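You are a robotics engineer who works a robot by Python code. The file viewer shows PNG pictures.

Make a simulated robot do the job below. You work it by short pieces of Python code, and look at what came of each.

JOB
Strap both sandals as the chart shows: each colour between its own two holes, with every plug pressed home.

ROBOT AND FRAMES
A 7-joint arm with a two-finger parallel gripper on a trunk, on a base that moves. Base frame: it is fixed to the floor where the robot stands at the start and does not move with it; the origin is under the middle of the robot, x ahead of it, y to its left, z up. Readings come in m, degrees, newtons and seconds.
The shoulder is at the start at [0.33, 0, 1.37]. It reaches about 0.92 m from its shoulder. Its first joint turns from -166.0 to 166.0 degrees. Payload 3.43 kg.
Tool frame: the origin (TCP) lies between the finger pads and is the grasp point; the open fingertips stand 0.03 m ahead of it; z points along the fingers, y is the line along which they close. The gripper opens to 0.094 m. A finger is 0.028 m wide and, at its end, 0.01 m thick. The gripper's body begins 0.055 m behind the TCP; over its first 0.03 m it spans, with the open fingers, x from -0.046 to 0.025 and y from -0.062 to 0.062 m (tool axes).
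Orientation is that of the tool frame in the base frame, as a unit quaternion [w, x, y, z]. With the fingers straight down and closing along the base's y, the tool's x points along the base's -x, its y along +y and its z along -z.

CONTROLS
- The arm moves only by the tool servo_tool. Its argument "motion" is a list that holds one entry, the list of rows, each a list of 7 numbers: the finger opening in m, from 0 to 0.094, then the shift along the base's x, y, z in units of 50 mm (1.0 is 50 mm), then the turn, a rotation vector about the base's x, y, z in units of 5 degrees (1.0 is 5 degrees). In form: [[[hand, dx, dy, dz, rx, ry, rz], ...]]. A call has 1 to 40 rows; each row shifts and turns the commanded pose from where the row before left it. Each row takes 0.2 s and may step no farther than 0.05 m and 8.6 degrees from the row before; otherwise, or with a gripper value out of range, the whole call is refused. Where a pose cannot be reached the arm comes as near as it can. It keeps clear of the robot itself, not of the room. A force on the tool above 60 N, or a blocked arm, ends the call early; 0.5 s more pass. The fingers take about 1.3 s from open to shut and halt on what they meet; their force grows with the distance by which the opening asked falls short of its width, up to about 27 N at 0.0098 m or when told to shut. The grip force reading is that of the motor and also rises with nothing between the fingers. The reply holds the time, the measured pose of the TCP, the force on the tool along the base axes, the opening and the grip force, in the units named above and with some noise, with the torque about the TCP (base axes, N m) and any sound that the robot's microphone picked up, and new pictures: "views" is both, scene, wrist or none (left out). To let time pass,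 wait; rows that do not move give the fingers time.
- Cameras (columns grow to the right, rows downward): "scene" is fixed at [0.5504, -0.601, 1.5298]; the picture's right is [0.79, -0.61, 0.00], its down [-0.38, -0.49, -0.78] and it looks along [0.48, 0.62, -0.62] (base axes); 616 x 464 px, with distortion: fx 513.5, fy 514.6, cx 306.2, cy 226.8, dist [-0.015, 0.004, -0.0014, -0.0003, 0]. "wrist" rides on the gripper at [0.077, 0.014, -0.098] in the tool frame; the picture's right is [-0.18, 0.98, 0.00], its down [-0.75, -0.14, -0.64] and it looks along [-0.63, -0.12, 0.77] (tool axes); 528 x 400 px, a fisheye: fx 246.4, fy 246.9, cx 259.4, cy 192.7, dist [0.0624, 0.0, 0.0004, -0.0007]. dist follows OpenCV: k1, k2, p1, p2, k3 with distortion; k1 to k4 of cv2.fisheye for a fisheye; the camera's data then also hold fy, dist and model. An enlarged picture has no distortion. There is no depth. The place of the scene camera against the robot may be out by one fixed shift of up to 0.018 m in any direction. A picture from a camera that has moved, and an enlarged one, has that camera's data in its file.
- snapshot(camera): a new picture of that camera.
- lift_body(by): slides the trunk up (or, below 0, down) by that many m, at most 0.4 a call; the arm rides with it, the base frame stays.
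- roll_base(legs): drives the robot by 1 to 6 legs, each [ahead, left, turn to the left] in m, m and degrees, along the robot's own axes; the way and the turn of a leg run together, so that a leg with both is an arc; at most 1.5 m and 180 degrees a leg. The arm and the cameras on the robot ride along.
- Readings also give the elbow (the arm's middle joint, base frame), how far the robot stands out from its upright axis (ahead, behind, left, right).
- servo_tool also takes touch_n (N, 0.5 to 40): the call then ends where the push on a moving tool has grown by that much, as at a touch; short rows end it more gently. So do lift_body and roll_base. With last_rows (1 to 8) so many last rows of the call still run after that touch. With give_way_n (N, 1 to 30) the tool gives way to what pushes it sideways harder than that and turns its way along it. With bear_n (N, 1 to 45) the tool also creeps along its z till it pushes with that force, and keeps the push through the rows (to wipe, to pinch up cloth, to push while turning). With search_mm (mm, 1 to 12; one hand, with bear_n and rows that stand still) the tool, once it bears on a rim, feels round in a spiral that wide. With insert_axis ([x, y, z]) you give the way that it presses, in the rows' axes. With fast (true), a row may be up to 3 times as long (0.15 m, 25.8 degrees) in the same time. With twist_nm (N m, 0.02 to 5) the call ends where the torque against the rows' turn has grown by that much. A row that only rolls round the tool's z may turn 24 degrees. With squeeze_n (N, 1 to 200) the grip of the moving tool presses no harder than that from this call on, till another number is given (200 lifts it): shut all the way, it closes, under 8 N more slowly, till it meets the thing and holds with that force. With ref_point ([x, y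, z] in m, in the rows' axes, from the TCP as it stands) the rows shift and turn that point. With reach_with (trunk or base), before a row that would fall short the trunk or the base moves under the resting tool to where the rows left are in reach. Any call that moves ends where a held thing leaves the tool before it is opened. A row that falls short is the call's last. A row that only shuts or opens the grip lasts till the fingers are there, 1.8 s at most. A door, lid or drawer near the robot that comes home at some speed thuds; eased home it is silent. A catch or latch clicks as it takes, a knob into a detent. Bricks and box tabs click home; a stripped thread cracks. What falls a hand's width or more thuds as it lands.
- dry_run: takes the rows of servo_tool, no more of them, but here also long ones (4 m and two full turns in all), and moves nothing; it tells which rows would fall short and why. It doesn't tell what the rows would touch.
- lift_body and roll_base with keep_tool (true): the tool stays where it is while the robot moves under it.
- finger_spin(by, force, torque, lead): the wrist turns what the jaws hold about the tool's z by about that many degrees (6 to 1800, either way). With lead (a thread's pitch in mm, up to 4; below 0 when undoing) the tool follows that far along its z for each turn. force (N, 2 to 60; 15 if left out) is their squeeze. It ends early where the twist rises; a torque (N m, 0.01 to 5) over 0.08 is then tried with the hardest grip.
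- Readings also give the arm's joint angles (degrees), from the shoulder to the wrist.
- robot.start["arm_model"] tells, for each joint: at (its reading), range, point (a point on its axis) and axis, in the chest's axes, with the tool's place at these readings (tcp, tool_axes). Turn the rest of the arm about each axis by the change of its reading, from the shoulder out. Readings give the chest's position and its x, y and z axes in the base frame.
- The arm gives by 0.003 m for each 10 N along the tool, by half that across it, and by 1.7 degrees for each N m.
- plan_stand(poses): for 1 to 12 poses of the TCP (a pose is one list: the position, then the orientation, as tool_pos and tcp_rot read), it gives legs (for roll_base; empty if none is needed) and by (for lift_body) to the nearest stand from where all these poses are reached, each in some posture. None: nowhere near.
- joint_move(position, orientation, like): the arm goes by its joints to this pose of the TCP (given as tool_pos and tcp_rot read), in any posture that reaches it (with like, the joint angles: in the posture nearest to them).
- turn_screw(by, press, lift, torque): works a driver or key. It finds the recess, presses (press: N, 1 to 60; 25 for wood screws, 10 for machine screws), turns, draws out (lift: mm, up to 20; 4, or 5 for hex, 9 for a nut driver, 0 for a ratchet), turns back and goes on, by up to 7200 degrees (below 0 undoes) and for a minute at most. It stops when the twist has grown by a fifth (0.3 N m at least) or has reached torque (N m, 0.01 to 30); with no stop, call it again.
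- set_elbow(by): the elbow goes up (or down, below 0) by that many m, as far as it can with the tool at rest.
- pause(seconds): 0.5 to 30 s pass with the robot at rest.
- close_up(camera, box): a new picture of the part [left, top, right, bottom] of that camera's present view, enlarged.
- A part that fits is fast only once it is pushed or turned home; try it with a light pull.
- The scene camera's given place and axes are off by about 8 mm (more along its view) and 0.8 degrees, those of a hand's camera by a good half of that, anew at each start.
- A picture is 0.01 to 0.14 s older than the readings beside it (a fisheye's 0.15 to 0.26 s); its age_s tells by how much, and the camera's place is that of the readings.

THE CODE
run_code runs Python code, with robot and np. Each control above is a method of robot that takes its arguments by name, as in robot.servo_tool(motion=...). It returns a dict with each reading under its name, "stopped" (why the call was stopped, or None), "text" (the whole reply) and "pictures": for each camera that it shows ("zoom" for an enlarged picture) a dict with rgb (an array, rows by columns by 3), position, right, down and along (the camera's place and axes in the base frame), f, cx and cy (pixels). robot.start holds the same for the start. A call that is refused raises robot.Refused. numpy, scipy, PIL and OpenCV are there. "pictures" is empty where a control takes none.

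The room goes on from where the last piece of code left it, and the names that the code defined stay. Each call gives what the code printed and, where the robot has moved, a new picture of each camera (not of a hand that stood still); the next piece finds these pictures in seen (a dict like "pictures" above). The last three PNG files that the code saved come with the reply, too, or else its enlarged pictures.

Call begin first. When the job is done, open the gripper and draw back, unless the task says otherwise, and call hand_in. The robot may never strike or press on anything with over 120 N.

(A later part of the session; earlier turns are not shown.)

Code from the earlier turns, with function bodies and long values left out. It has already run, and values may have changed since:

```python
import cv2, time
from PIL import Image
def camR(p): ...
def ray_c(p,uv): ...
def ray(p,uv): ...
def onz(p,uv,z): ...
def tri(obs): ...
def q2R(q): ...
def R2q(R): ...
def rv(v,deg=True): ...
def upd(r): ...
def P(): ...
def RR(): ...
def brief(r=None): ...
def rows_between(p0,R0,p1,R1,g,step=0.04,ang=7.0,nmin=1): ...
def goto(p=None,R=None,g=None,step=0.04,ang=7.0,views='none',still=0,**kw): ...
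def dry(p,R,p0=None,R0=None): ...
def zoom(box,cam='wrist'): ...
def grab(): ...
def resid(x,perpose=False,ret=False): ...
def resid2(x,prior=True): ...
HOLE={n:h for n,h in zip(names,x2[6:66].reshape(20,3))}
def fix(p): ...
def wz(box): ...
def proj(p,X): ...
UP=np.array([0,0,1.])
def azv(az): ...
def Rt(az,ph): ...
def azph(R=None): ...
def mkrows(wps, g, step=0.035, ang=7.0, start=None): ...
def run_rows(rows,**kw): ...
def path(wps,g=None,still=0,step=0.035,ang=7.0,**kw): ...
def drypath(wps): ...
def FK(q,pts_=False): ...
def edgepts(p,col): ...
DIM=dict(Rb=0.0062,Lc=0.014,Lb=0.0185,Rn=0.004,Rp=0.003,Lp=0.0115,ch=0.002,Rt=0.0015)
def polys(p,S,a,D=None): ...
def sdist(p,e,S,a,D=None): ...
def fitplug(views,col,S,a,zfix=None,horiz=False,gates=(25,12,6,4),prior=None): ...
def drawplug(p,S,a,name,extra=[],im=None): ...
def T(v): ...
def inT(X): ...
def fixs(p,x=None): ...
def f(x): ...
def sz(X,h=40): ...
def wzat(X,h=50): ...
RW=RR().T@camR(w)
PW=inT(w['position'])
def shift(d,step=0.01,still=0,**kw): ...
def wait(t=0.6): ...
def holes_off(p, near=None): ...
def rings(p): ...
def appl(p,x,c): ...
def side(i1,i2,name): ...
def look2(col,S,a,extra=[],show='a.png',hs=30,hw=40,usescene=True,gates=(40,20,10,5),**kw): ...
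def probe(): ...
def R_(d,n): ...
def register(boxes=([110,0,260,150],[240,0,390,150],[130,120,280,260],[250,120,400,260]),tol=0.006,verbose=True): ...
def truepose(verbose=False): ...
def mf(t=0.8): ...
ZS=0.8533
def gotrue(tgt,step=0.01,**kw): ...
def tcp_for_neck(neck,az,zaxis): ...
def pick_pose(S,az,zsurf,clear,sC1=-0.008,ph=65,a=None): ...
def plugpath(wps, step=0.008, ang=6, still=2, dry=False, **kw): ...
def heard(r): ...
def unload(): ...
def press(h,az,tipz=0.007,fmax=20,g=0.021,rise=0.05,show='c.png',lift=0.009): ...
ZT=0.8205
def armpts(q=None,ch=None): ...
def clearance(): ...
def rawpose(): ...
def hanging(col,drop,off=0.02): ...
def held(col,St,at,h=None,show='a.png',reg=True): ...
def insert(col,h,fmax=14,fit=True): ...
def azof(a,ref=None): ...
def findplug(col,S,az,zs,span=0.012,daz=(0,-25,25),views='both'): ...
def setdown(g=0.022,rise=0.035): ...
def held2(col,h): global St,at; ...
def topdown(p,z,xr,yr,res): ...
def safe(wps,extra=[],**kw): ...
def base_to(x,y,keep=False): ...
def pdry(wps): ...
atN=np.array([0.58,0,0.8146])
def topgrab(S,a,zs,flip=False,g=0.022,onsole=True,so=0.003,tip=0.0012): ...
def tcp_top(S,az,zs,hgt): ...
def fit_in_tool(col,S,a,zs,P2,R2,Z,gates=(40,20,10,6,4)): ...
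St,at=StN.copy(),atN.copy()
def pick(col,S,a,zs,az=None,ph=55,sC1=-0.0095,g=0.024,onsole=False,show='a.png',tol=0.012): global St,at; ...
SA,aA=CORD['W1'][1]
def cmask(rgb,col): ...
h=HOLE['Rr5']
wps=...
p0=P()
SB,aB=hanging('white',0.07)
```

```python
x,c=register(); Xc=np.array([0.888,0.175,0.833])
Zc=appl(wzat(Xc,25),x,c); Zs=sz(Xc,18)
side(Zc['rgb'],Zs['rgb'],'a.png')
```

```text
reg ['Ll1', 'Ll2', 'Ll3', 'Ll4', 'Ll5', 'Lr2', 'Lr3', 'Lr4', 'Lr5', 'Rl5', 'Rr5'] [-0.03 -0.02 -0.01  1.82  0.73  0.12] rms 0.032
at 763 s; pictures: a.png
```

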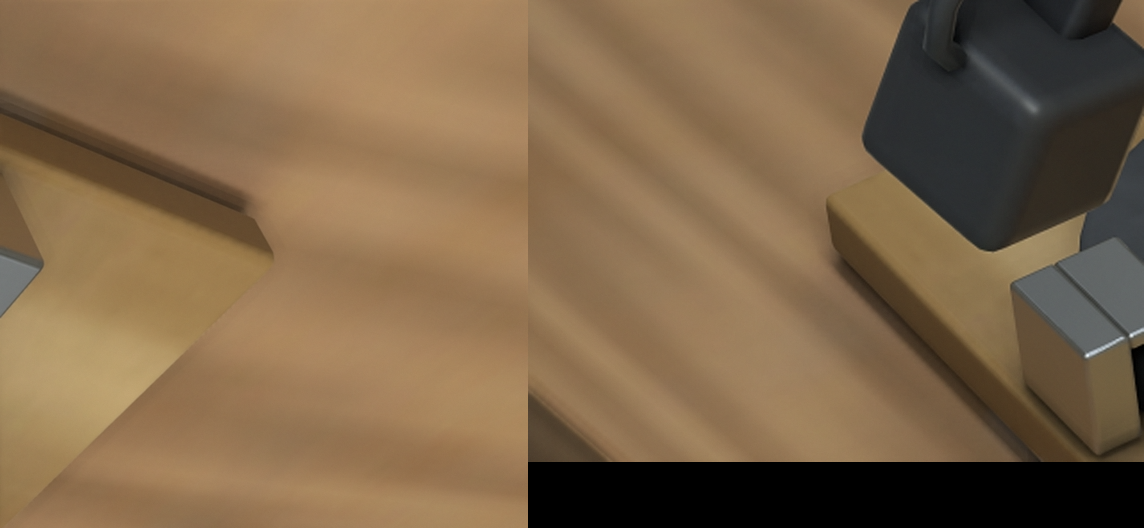

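```python
X,res=tri([(Zc,(275,261)),(Zs,(827-528,198))]); print(X,res); ZB=float(X[2])
St=np.array([-0.0035,-0.0008,0.0348]); at=atN.copy()
azL=250; drop=0.092+0.0116
s0=np.array([0.955,0.058,ZB+drop])+azv(azL)*0.027
w0=[(s0+[0,0,0.014],azL,-35)]
wps=[(s0,azL,-35),(s0+[0,-0.012,-0.004],azL,-35),(s0+[0,-0.026,-0.013],253,-35),(s0+[0.001,-0.045,-0.028],257,-35),(h+[0,0.03,0.04],262,-35),(h+[0,0,0.03],265,-35),(h+[0,0,0.022],265,-35)]
pdry(w0+wps+[(h,265,-35)])
plugpath(w0,still=6); SB,aB=hanging('white',0.092,0.027); print(SB+aB*DIM['Lp'])
plugpath(wps,step=0.006); wait(0.6); brief()
P2,R2,Z=truepose(True); SA,aA=P2+R2@St,R2@at; print((SA+aA*DIM['Lp']-h)*1000)
side(drawplug(Z,SA,aA,None,[h]),sz([0.955,-0.02,0.86],45)['rgb'],'b.png')
```

```text
[0.8901 0.1827 0.8355] [0.0001 0.0001]
12 every row is in reach
hang offset [  5.2  -3.9 -72.7] [-0.0575 -0.6436 -0.7632] (355, 2.147825620419247)
[0.9495 0.0205 0.872 ]
t 773.4 pos [0.9516, -0.1086, 0.9011] q [0.22, -0.643, 0.705, 0.203] F [0.3, 0.0, -0.6] w 0.0107 gf 27.0 J [-40.8, 55.0, 107.5, 102.5, -36.3, -114.7, -152.0] stop None
reg ['Rr5'] [ 0.01 -0.   -0.    0.49  0.79  2.22] rms 0.002
[ 2.405  -1.6367 10.6577]
at 774 s; pictures: scene, wrist, a.png, b.png
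```

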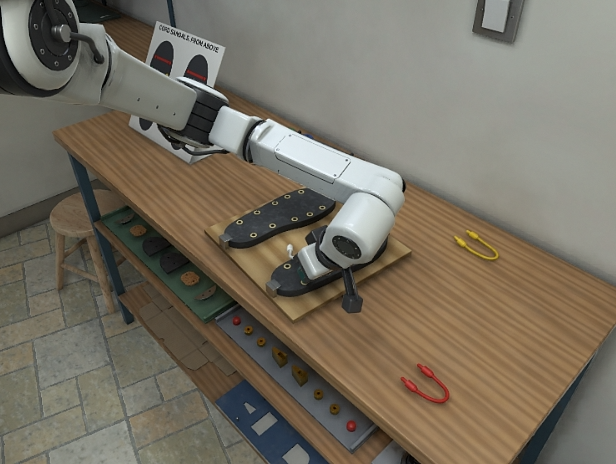

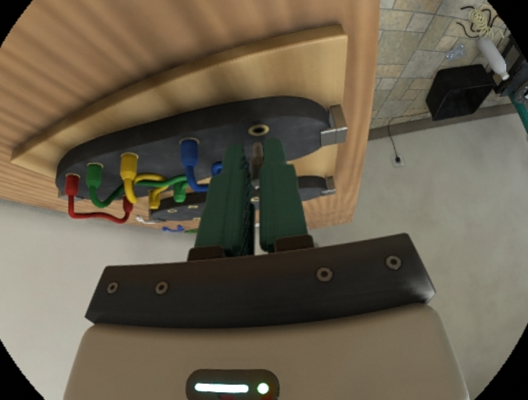

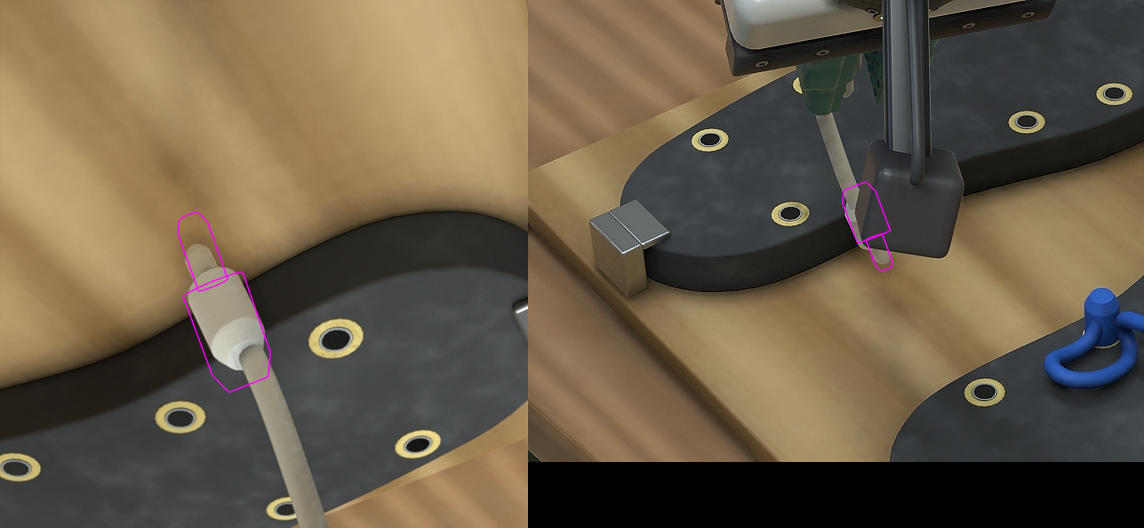

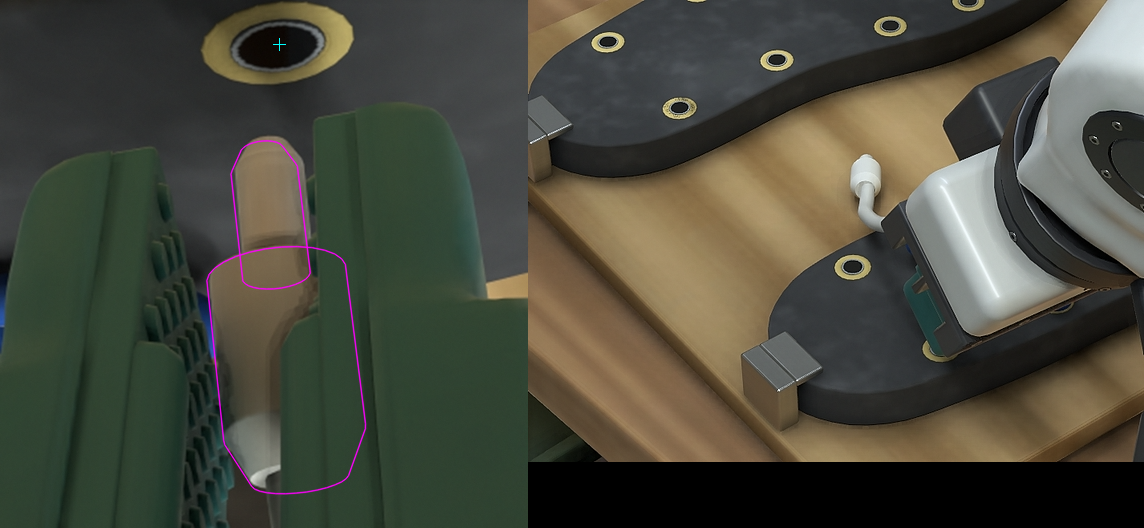

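```python
insert('white',h,fit=False,fmax=12.5)
press(h,262,tipz=0.008,fmax=16.5,rise=0.07)
safe([([0.96,-0.05,0.97],180,0),([0.97,0.0,0.94],80,0)],g=0.04,still=2); wait(0.5)
x,c=register(); side(appl(wzat([0.975,-0.01,0.85],70),x,c)['rgb'],sz([0.965,-0.02,0.85],32)['rgb'],'a.png')
```

```text
tip [ 2.4 -1.7 10.7] rings 1
tip [-2.1  0.4  0.8] rings 1
tip [ 1.7 -0.2  2.2] rings 1
tip [-0.6  0.6  0.8] rings 1
!! heard: snap
insert (F,depth) [(0.3, 1.4), (1.9, 2.6), (3.7, 3.7), (3.7, 5.6), (8.0, 6.6), (9.6, 7.1), (8.9, 9.8), (12.1, 9.8), (18.8, 9.6)] ['heard: snap'] F [-0.72 -0.57 18.76]
press w 0.0108 (F,travel) [(3.7, 0.0), (8.5, 0.3), (9.4, 2.1), (13.8, 2.3), (19.0, 2.6)] [] tips at 5.2
14 every row is in reach
reg ['Lr4', 'Lr5'] [ 0.   -0.   -0.03  0.49  1.05 -0.39] rms 0.004
at 820 s; pictures: scene, wrist, b.png, c.png, a.png
```

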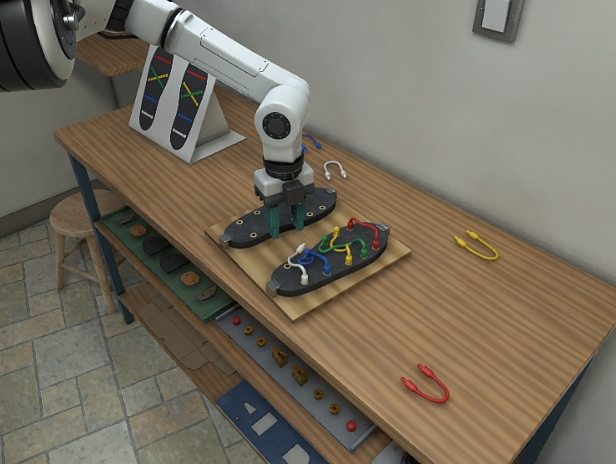

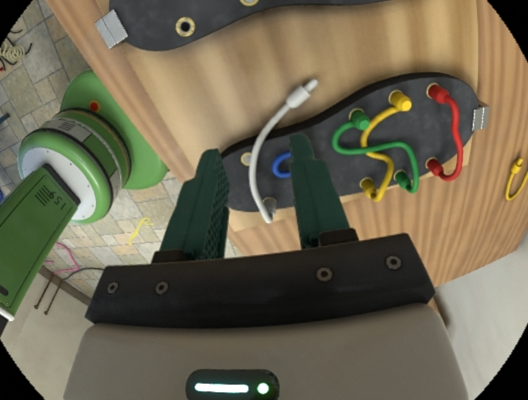

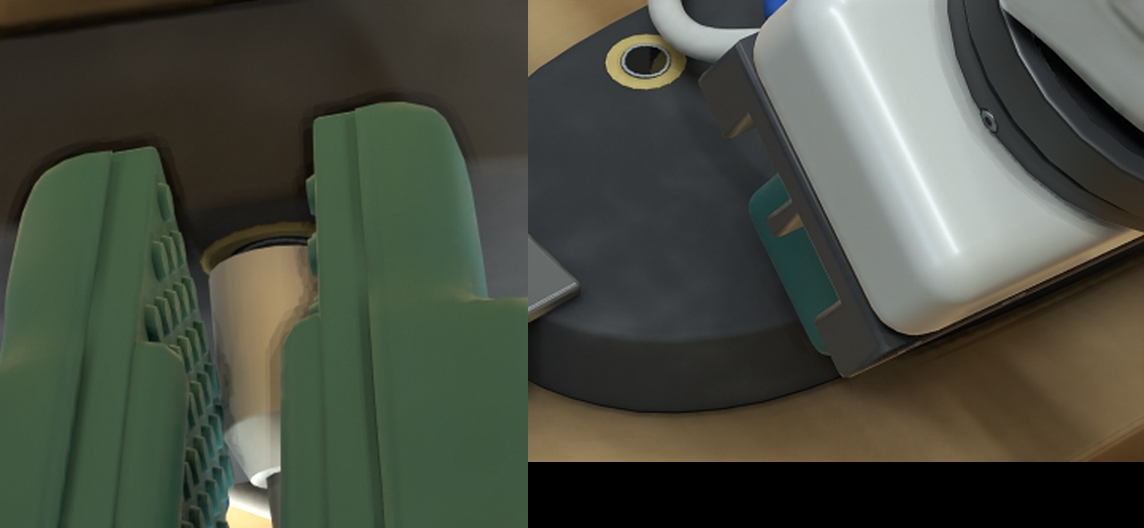

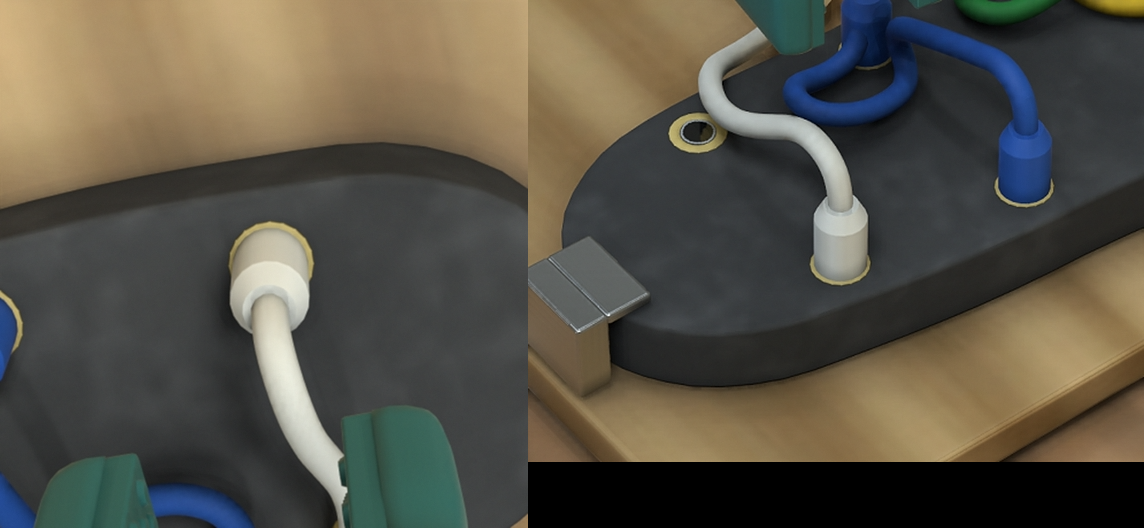

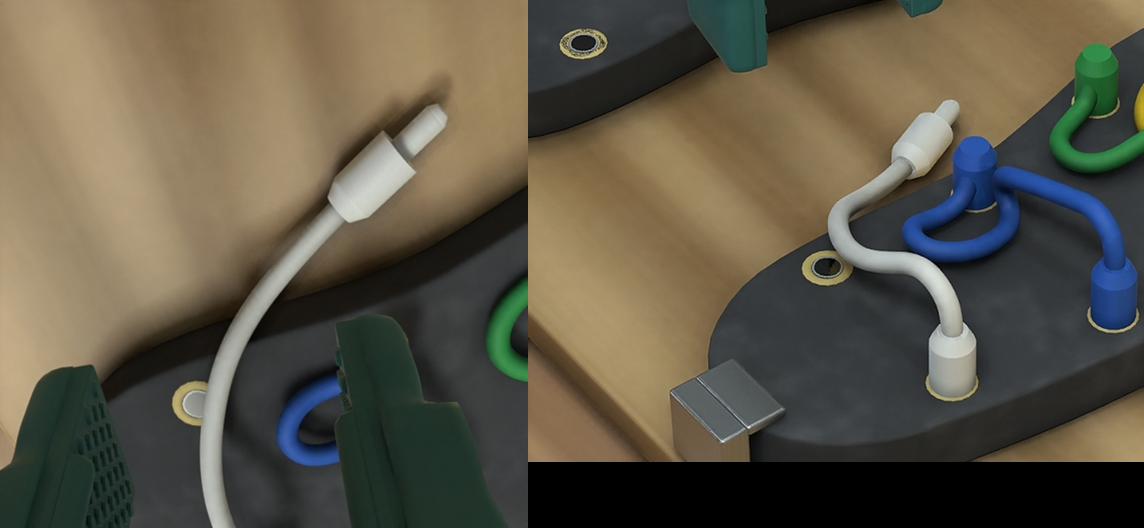

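```python
ZB=0.8355
Zc=appl(wzat([0.975,-0.01,0.85],70),x,c); tp=onz(Zc,(440,108),ZB+0.006); nk=onz(Zc,(338,210),ZB+0.006); print(tp,nk)
a_=(tp-nk)/np.linalg.norm(tp-nk)
SB,aB=findplug('white',tp-a_*0.0116,azof(a_),ZB)
w=appl(wz([200,40,370,210]),x,c)
im=topdown(w,ZS,(0.94,1.07),(-0.06,0.07),0.00025)
def px(X): return (int((0.07-X[1])/0.00025),int((1.07-X[0])/0.00025))
l=np.cross(UP,aB)
for sy in (1,-1):
    cs=[SB+aB*s+l*sy*wd for s,wd in ((-0.012,0.009),(0.016,0.009),(0.016,0.0195),(-0.012,0.0195))]
    cv2.polylines(im,[np.array([px(c_) for c_ in cs])],True,(255,0,255),1)
Image.fromarray(im).save('b.png')
```

```text
[1.0253 0.0112 0.8415] [ 0.9987 -0.0021  0.8415]
plug [1.0153 0.0058 0.8417] 24.6 (494, 1.318680332006258)
at 820 s; pictures: a.png, b.png
```

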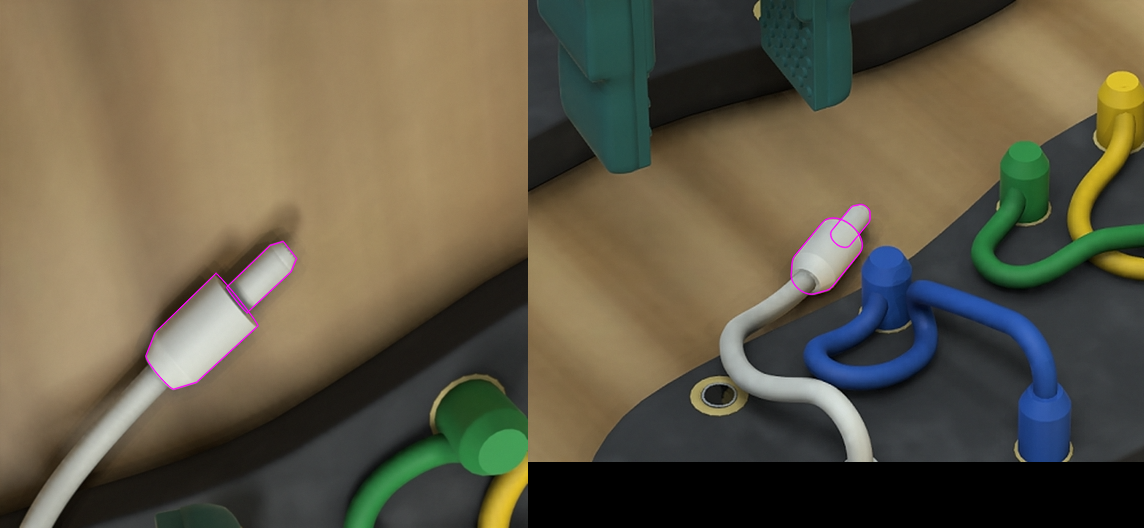

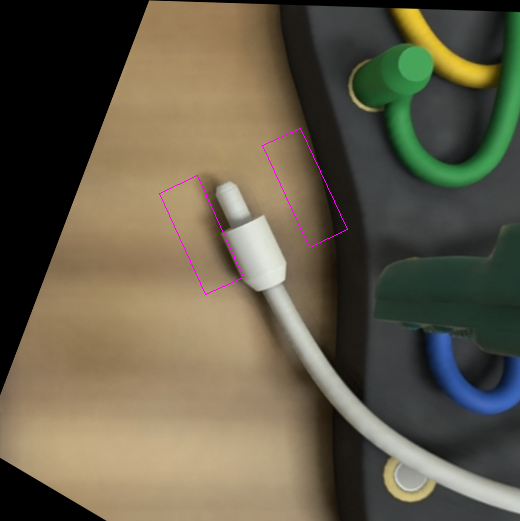

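```python
topgrab(SB,aB,ZB,so=0.002,g=0.018)
path([(P()+[0,0.004,0.008],25,0),(tcp_top([1.0,0.03],52,ZB,0.008),52,0),(tcp_top([0.997,0.031],54,ZB,0.005),54,0)],step=0.006,ang=5,still=2); print(mf())
setdown(rise=0.04)
SB,aB=findplug('white',[0.997,0.031,ZB+0.006],54,ZB)
Image.fromarray(sz([0.97,-0.02,0.85],36)['rgb']).save('c.png')
az=azof(aB); pB=pick_pose(SB,az,ZB,0.0,-0.0105,52,aB)
drypath([(pB+[0,0,0.06],az,20),(pB+[0,0,0.04],az,52),(pB,az,52)])
```

```text
top grip 0.0107
[ 0.07 -0.23 -0.02]
STOPPED stopped in row 8: the force on the tool changed by as much as was asked; the commanded pose now lies on the row's line, as far along as the tool got
plug [1.0035 0.0215 0.8415] 48.9 (345, 1.303447393552402)
6 every row is in reach
at 838 s; pictures: scene, wrist, a.png, c.png
```

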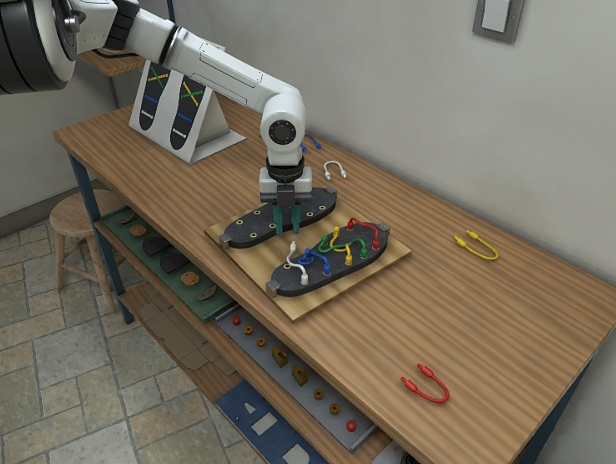

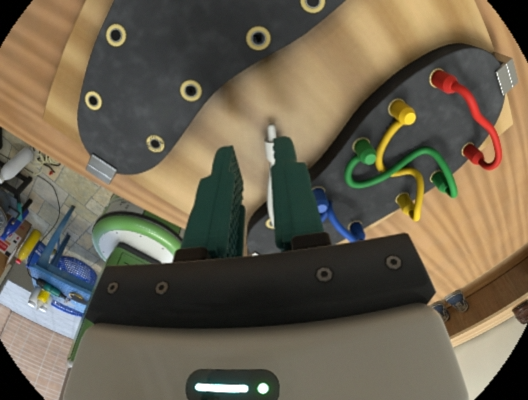

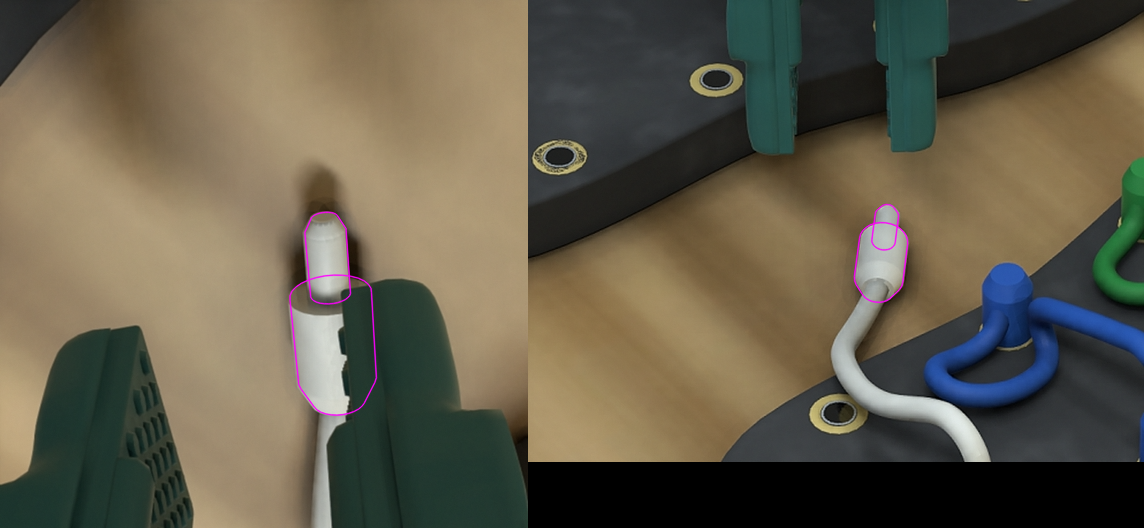

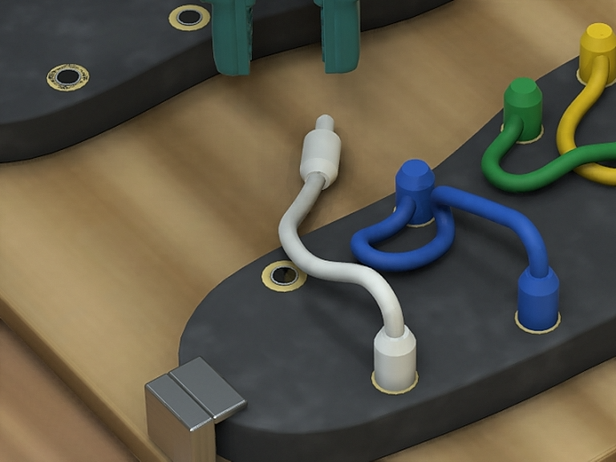

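```python
def boxpts(x,y,z,s=0.003):
    ax=[np.linspace(a,b,max(2,int((b-a)/s)+1)) for a,b in (x,y,z)]
    G_=np.stack(np.meshgrid(*ax,indexing='ij'),-1); m=np.zeros(G_.shape[:3],bool); m[[0,-1]]=True; m[:,[0,-1]]=True; m[:,:,[0,-1]]=True
    return G_[m]
def handpts(g):
    o={}
    o['fingers']=np.vstack([boxpts((-.014,.014),sorted((s*g/2,s*(g/2+t))),z,0.002) for s in(1,-1) for t,z in ((.01,(.01,.03)),(.016,(-.055,.01)))])
    o['body']=boxpts((-.026,.026),(-.062,.062),(-.11,-.055)); o['box']=boxpts((-.046,-.025),(-.03,.03),(-.125,-.07))
    o['wrist']=np.vstack([boxpts((-.04,.04),(-.04,.04),(-.15,-.11),0.005),boxpts((-.055,.055),(-.06,.06),(-.26,-.15),0.006)])
    o['cam']=boxpts((-.017,.017),(-.017,.017),(-.002,-.002+0.001))[:0]
    o['cam']=(RW@boxpts((-.017,.017),(-.017,.017),(-.034,0.002)).T).T+PW
    return o
def solepoly(sd):
    l=[HOLE[sd+'l%d'%i][:2]+[0,0.0125] for i in range(1,6)]; r=[HOLE[sd+'r%d'%i][:2]-[0,0.0125] for i in range(1,6)]
    yc=(l[4][1]+r[4][1])/2; yt=(l[0][1]+r[0][1])/2
    return np.array([[1.18,yt+0.015],[1.155,yt+0.038]]+l+[[0.92,yc+0.03],[0.893,yc+0.012],[0.893,yc-0.012],[0.92,yc-0.03]]+r[::-1]+[[1.155,yt-0.038],[1.18,yt-0.015]],np.float32)
from matplotlib.path import Path as MPath
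SOLES=[MPath(solepoly(s)) for s in 'LR']
DONE=['Rr1','Rl1','Rr3','Rl2','Rr2','Rl3','Rr4','Rl4','Rr5']
def check(p,R,g,skip=()):
    out=[]
    for k,pt in handpts(g).items():
        X=p+pt@R.T; ins=SOLES[0].contains_points(X[:,:2])|SOLES[1].contains_points(X[:,:2])
        ds=(X[ins,2].min()-ZS)*1000 if ins.any() else 999
        best=(999,'')
        for n in DONE:
            if n in skip: continue
            d=np.hypot(np.maximum(np.linalg.norm(X[:,:2]-HOLE[n][:2],axis=1)-0.006,0),np.maximum(X[:,2]-ZS-0.018,0)).min()*1000
            best=min(best,(d,n))
        out.append('%s: sole %.0f plug %.0f %s'%(k,ds,*best))
    print(' | '.join(out))
for ph,sc in ((55,-0.0095),(52,-0.0105),(48,-0.011)):
    check(pick_pose(SB,az,ZB,0,sc,ph,aB),Rt(az,ph),0.022)
```

```text
Traceback (most recent call last):
  File "code91", line 17, in <module>
    from matplotlib.path import Path as MPath
ModuleNotFoundError: No module named 'matplotlib'
at 838 s; pictures: none, as the robot has not moved
```

```python
SM=np.zeros((1000,1000),np.uint8)
for s in 'LR': cv2.fillPoly(SM,[np.round((solepoly(s)-[0.6,-0.5])*1000).astype(np.int32)],1)
def insole(X):
    i=np.clip(np.round((X[:,:2]-[0.6,-0.5])*1000).astype(int),0,999); return SM[i[:,1],i[:,0]]>0
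DONE=['Rr1','Rl1','Rr3','Rl2','Rr2','Rl3','Rr4','Rl4','Rr5']
def check(p,R,g,skip=()):
    out=[]
    for k,pt in handpts(g).items():
        X=p+pt@R.T; ins=insole(X)
        ds=(X[ins,2].min()-ZS)*1000 if ins.any() else 999
        best=(999,'')
        for n in DONE:
            if n in skip: continue
            d=np.hypot(np.maximum(np.linalg.norm(X[:,:2]-HOLE[n][:2],axis=1)-0.006,0),np.maximum(X[:,2]-ZS-0.018,0)).min()*1000
            best=min(best,(d,n))
        out.append('%s: sole %.0f plug %.0f %s'%(k,ds,*best))
    print(' | '.join(out))
for ph,sc in ((55,-0.0095),(52,-0.0105),(48,-0.011)):
    check(pick_pose(SB,az,ZB,0,sc,ph,aB),Rt(az,ph),0.022)
```

```text
fingers: sole -2 plug 0 Rl4 | body: sole 21 plug 5 Rr4 | box: sole 13 plug 0 Rr5 | wrist: sole 41 plug 30 Rr5 | cam: sole 120 plug 106 Rl4
fingers: sole -0 plug 0 Rl4 | body: sole 25 plug 8 Rr4 | box: sole 19 plug 1 Rr5 | wrist: sole 48 plug 34 Rr5 | cam: sole 124 plug 108 Rl4
fingers: sole 1 plug 0 Rl4 | body: sole 30 plug 13 Rr4 | box: sole 25 plug 8 Rr5 | wrist: sole 57 plug 40 Rr5 | cam: sole 127 plug 110 Rl4
at 838 s; pictures: none, as the robot has not moved
```

```python
for S_,azs in ((SB,(60,68,75)),([0.985,0.03,0],(55,65,75)),([0.965,0.035,0],(65,75,85)),([0.94,0.035,0],(85,95))):
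    for az_ in azs:
        print(np.round(S_[:2],3),az_,end=' '); check(pick_pose(np.array(S_),az_,ZB,0,-0.011,48),Rt(az_,48),0.024)
```

```text
[1.003 0.022] 60 fingers: sole -0 plug 0 Rl4 | body: sole 30 plug 17 Rr4 | box: sole 25 plug 9 Rr5 | wrist: sole 57 plug 39 Rr5 | cam: sole 127 plug 110 Rl4
[1.003 0.022] 68 fingers: sole -0 plug 0 Rl4 | body: sole 30 plug 21 Rr4 | box: sole 25 plug 8 Rr4 | wrist: sole 57 plug 39 Rr5 | cam: sole 127 plug 110 Rl4
[1.003 0.022] 75 fingers: sole 1 plug 0 Rl4 | body: sole 30 plug 21 Rr3 | box: sole 25 plug 7 Rr4 | wrist: sole 60 plug 40 Rr5 | cam: sole 127 plug 110 Rl4
[0.985 0.03 ] 55 fingers: sole 11 plug 15 Rl4 | body: sole 30 plug 20 Rr4 | box: sole 25 plug 9 Rr5 | wrist: sole 57 plug 41 Rr5 | cam: sole 127 plug 111 Rl4
[0.985 0.03 ] 65 fingers: sole 12 plug 6 Rl4 | body: sole 30 plug 20 Rr4 | box: sole 25 plug 10 Rr5 | wrist: sole 57 plug 39 Rr5 | cam: sole 127 plug 110 Rl4
[0.985 0.03 ] 75 fingers: sole 13 plug 1 Rl4 | body: sole 30 plug 22 Rl4 | box: sole 25 plug 11 Rr5 | wrist: sole 57 plug 39 Rr5 | cam: sole 127 plug 109 Rl4
[0.965 0.035] 65 fingers: sole 16 plug 26 Rl4 | body: sole 30 plug 26 Rr4 | box: sole 25 plug 10 Rr5 | wrist: sole 60 plug 40 Rr5 | cam: sole 127 plug 113 Rl4
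[0.965 0.035] 75 fingers: sole 19 plug 18 Rl4 | body: sole 30 plug 22 Rl4 | box: sole 25 plug 10 Rr5 | wrist: sole 57 plug 39 Rr5 | cam: sole 127 plug 111 Rl4
[0.965 0.035] 85 fingers: sole 21 plug 11 Rl4 | body: sole 30 plug 16 Rl4 | box: sole 25 plug 11 Rr5 | wrist: sole 57 plug 39 Rr4 | cam: sole 127 plug 110 Rl4
[0.94  0.035] 85 fingers: sole 20 plug 32 Rl4 | body: sole 30 plug 18 Rl4 | box: sole 25 plug 10 Rr5 | wrist: sole 57 plug 39 Rr5 | cam: sole 127 plug 114 Rl4
[0.94  0.035] 95 fingers: sole 23 plug 24 Rl4 | body: sole 30 plug 12 Rl4 | box: sole 25 plug 11 Rr5 | wrist: sole 57 plug 39 Rr4 | cam: sole 127 plug 111 Rl4
at 838 s; pictures: none, as the robot has not moved
```

```python
topgrab(SB,aB,ZB,so=0.002,g=0.02)
path([(P()+[0,0.002,0.008],50,0),(tcp_top([0.935,0.036],92,ZB,0.008),92,0),(tcp_top([0.955,0.036],80,ZB,0.005),80,0)],step=0.006,ang=5,still=2); print(mf())
setdown(rise=0.04)
path([(P(),80,0)],g=0.04,still=4)
SB,aB=findplug('white',[0.955,0.036,ZB+0.006],80,ZB)
Image.fromarray(sz([0.96,-0.02,0.85],36)['rgb']).save('c.png')
az=azof(aB); pB=pick_pose(SB,az,ZB,0.0,-0.011,48,aB); check(pB,Rt(az,48),0.024)
drypath([(pB+[0,0,0.06],az,20),(pB+[0,0,0.04],az,48),(pB,az,48)])
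```

```text
top grip 0.0107
[-0.17  0.18 -0.12]
STOPPED stopped in row 9: the force on the tool changed by as much as was asked; the commanded pose now lies on the row's line, as far along as the tool got
plug [0.9574 0.0331 0.8416] 71.0 (422, 1.2127113745253746)
fingers: sole 15 plug 28 Rl4 | body: sole 30 plug 25 Rr4 | box: sole 25 plug 8 Rr5 | wrist: sole 64 plug 40 Rr5 | cam: sole 127 plug 113 Rl4
5 every row is in reach
at 857 s; pictures: scene, wrist, a.png, c.png
```

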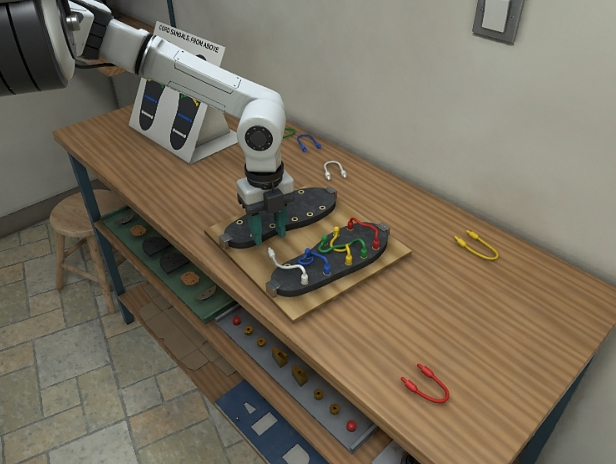

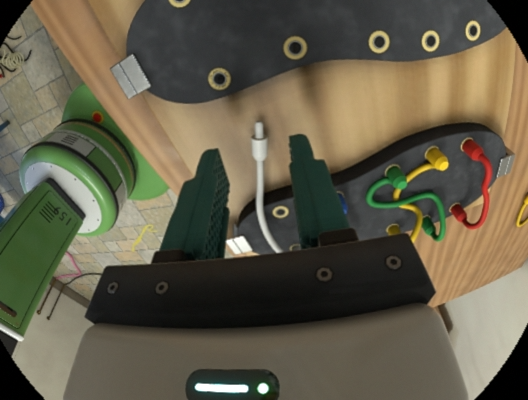

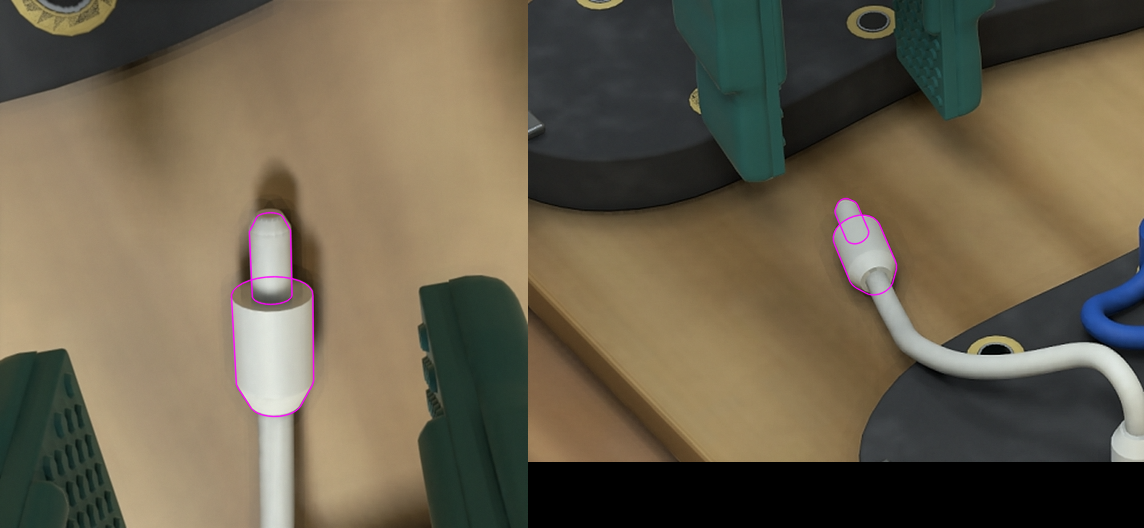

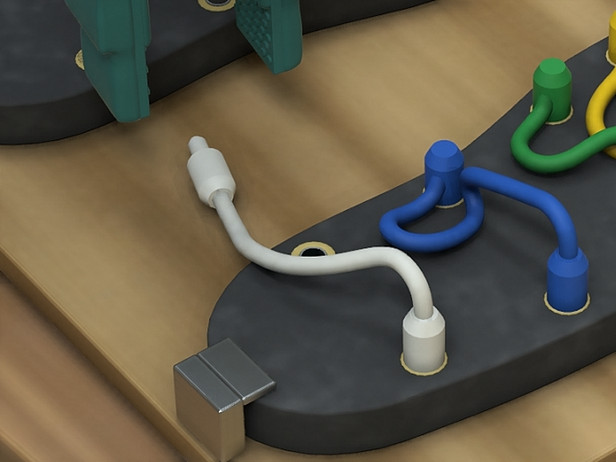

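```python
safe([(pB+[0,0,0.06],az,20),(pB+[0,0,0.04],az,48)],g=0.024,still=1); brief()
pick('white',SB,aB,ZB,ph=48,sC1=-0.011,show='b.png'); brief()
Image.fromarray(sz([0.96,-0.02,0.87],50)['rgb']).save('c.png')
```

```text
4 every row is in reach
t 858.6 pos [0.949, 0.0098, 0.9079] q [-0.238, 0.744, 0.53, 0.332] F [-0.3, -0.7, 0.0] w 0.0237 gf 0.1 J [-41.7, 73.9, 130.2, 109.1, -37.3, -104.4, 23.9] stop None
hover fit [0.9555 0.034  0.8403] moved [-1.9  0.9 -1.2] 70.2 (545, 1.7743114713430526)
STOPPED stopped in row 9: the force on the tool changed by as much as was asked; the commanded pose now lies on the row's line, as far along as the tool got
touch True C1 height -2.4 s(C1) -11.4 lateral 2.2 yaw -4.0 (444, 2.0530190701238746)
STOPPED stopped in row 5: the force on the tool changed by as much as was asked; the commanded pose now lies on the row's line, as far along as the tool got
touch True C1 height -1.4 s(C1) -10.3 lateral 1.0 yaw -4.9 (541, 2.1799685835606213)
grip 0.0099 [-0.0028 -0.0008  0.0337] [0.6646 0.     0.7472]
t 873.5 pos [0.9499, 0.0107, 0.866] q [-0.233, 0.746, 0.527, 0.334] F [0.2, 0.4, -0.4] w 0.0099 gf 26.8 J [-40.4, 70.0, 132.9, 102.7, -34.1, -100.1, 23.9] stop None
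at 874 s; pictures: scene, wrist, b.png, c.png
```

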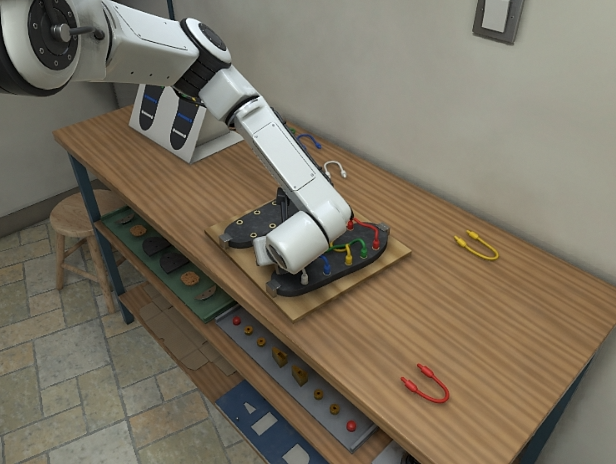

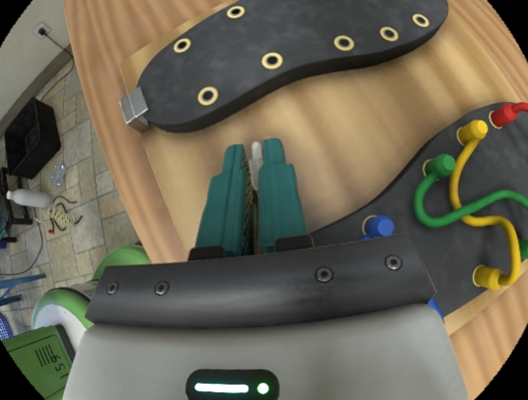

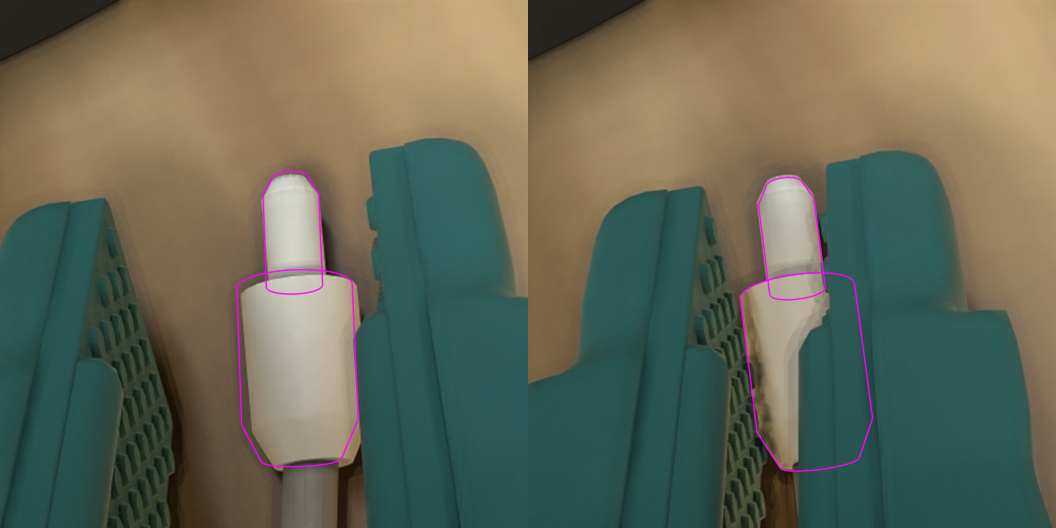

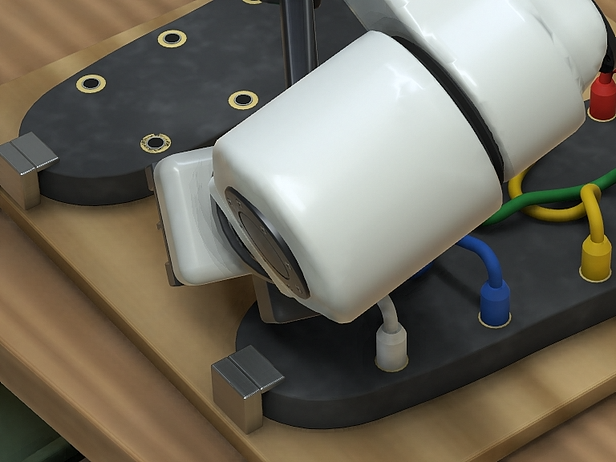

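```python
h=HOLE['Rl5']; azI=95; phI=-41.5
for dz in (0.022,0.005): check(h+[0,0,dz]-Rt(azI,phI)@St,Rt(azI,phI),0.0105)
wps=[(T(St)+[0,-0.003,0.025],70,48),([0.955,0.008,ZS+0.045],80,10),([0.95,-0.02,ZS+0.055],92,-35),(h+[0,0,0.04],azI,phI),(h+[0,0,0.022],azI,phI)]
pdry(wps+[(h,azI,phI)]); plugpath(wps); print(mf()); brief()
P2,R2,Z=truepose(True); SA,aA=P2+R2@St,R2@at; print((SA+aA*DIM['Lp']-h)*1000,aA)
side(drawplug(Z,SA,aA,None,[h]),drawplug(sz([0.955,-0.04,0.87],28),SA,aA,None,[h]),'c.png')
```

```text
fingers: sole 16 plug 27 Rl4 | body: sole 92 plug 91 Rl4 | box: sole 999 plug 110 Rl4 | wrist: sole 101 plug 147 Rl4 | cam: sole 46 plug 147 Rl4
fingers: sole -1 plug 25 Rl4 | body: sole 75 plug 79 Rl4 | box: sole 999 plug 96 Rl4 | wrist: sole 84 plug 134 Rl4 | cam: sole 29 plug 145 Rl4
11 every row is in reach
[-0.1  -0.26 -0.3 ]
t 879.8 pos [0.9512, -0.0058, 0.8978] q [0.26, 0.633, 0.688, -0.241] F [-0.4, 1.3, 0.1] w 0.0099 gf 27.2 J [-90.8, 57.0, 117.1, 89.9, -99.8, -60.8, 91.5] stop None
reg ['Rl5'] [-0.   -0.    0.    1.86 -0.22  0.27] rms 0.024
[ 2.462   0.7052 10.2164] [-0.0025  0.0031 -1.    ]
at 880 s; pictures: scene, wrist, c.png
```

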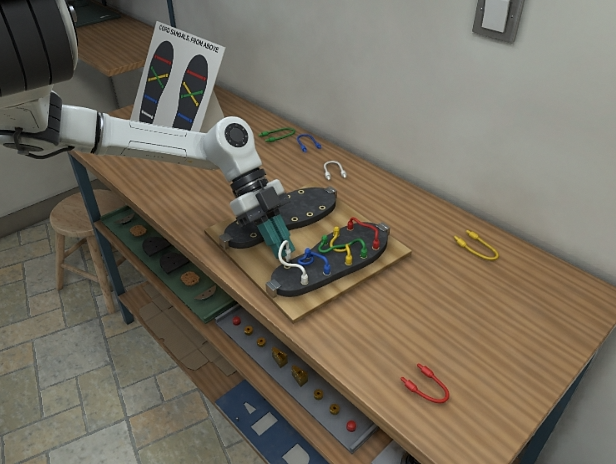

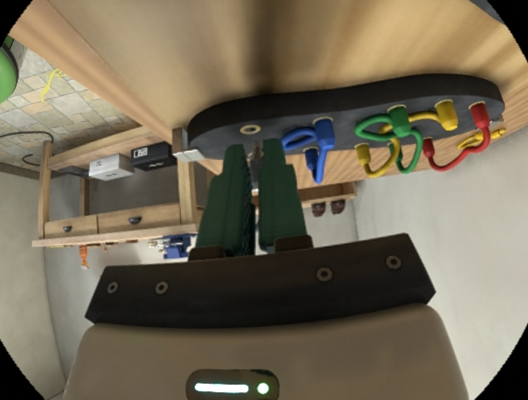

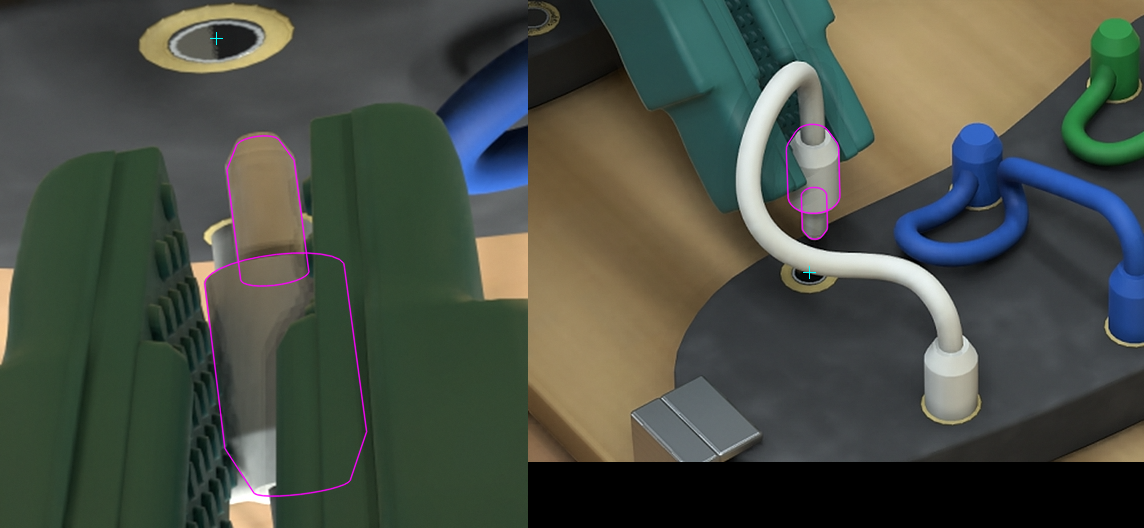

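```python
insert('white',h,fit=False,fmax=11)
press(h,azI,tipz=0.0105,fmax=16.5,rise=0.08); DONE.append('Rl5')
```

```text
tip [ 2.5  0.7 10.2] rings 1
tip [-1.1  0.9  2.9] rings 1
tip [ 0.3 -2.4  1.9] rings 1
tip [-0.3  0.4  2.4] rings 1
insert (F,depth) [(-0.2, 1.1), (2.4, 2.1), (1.9, 5.7), (4.8, 5.8), (7.4, 8.0), (11.1, 8.8)] [] F [-2.67  0.42 11.07]
!! heard: snap
press w 0.0103 (F,travel) [(6.3, -0.0), (9.1, -0.0), (9.0, 1.3), (9.0, 4.6), (14.4, 4.8), (18.9, 4.2)] ['heard: snap'] tips at 3.2
at 914 s; pictures: scene, wrist, a.png, b.png, c.png
```

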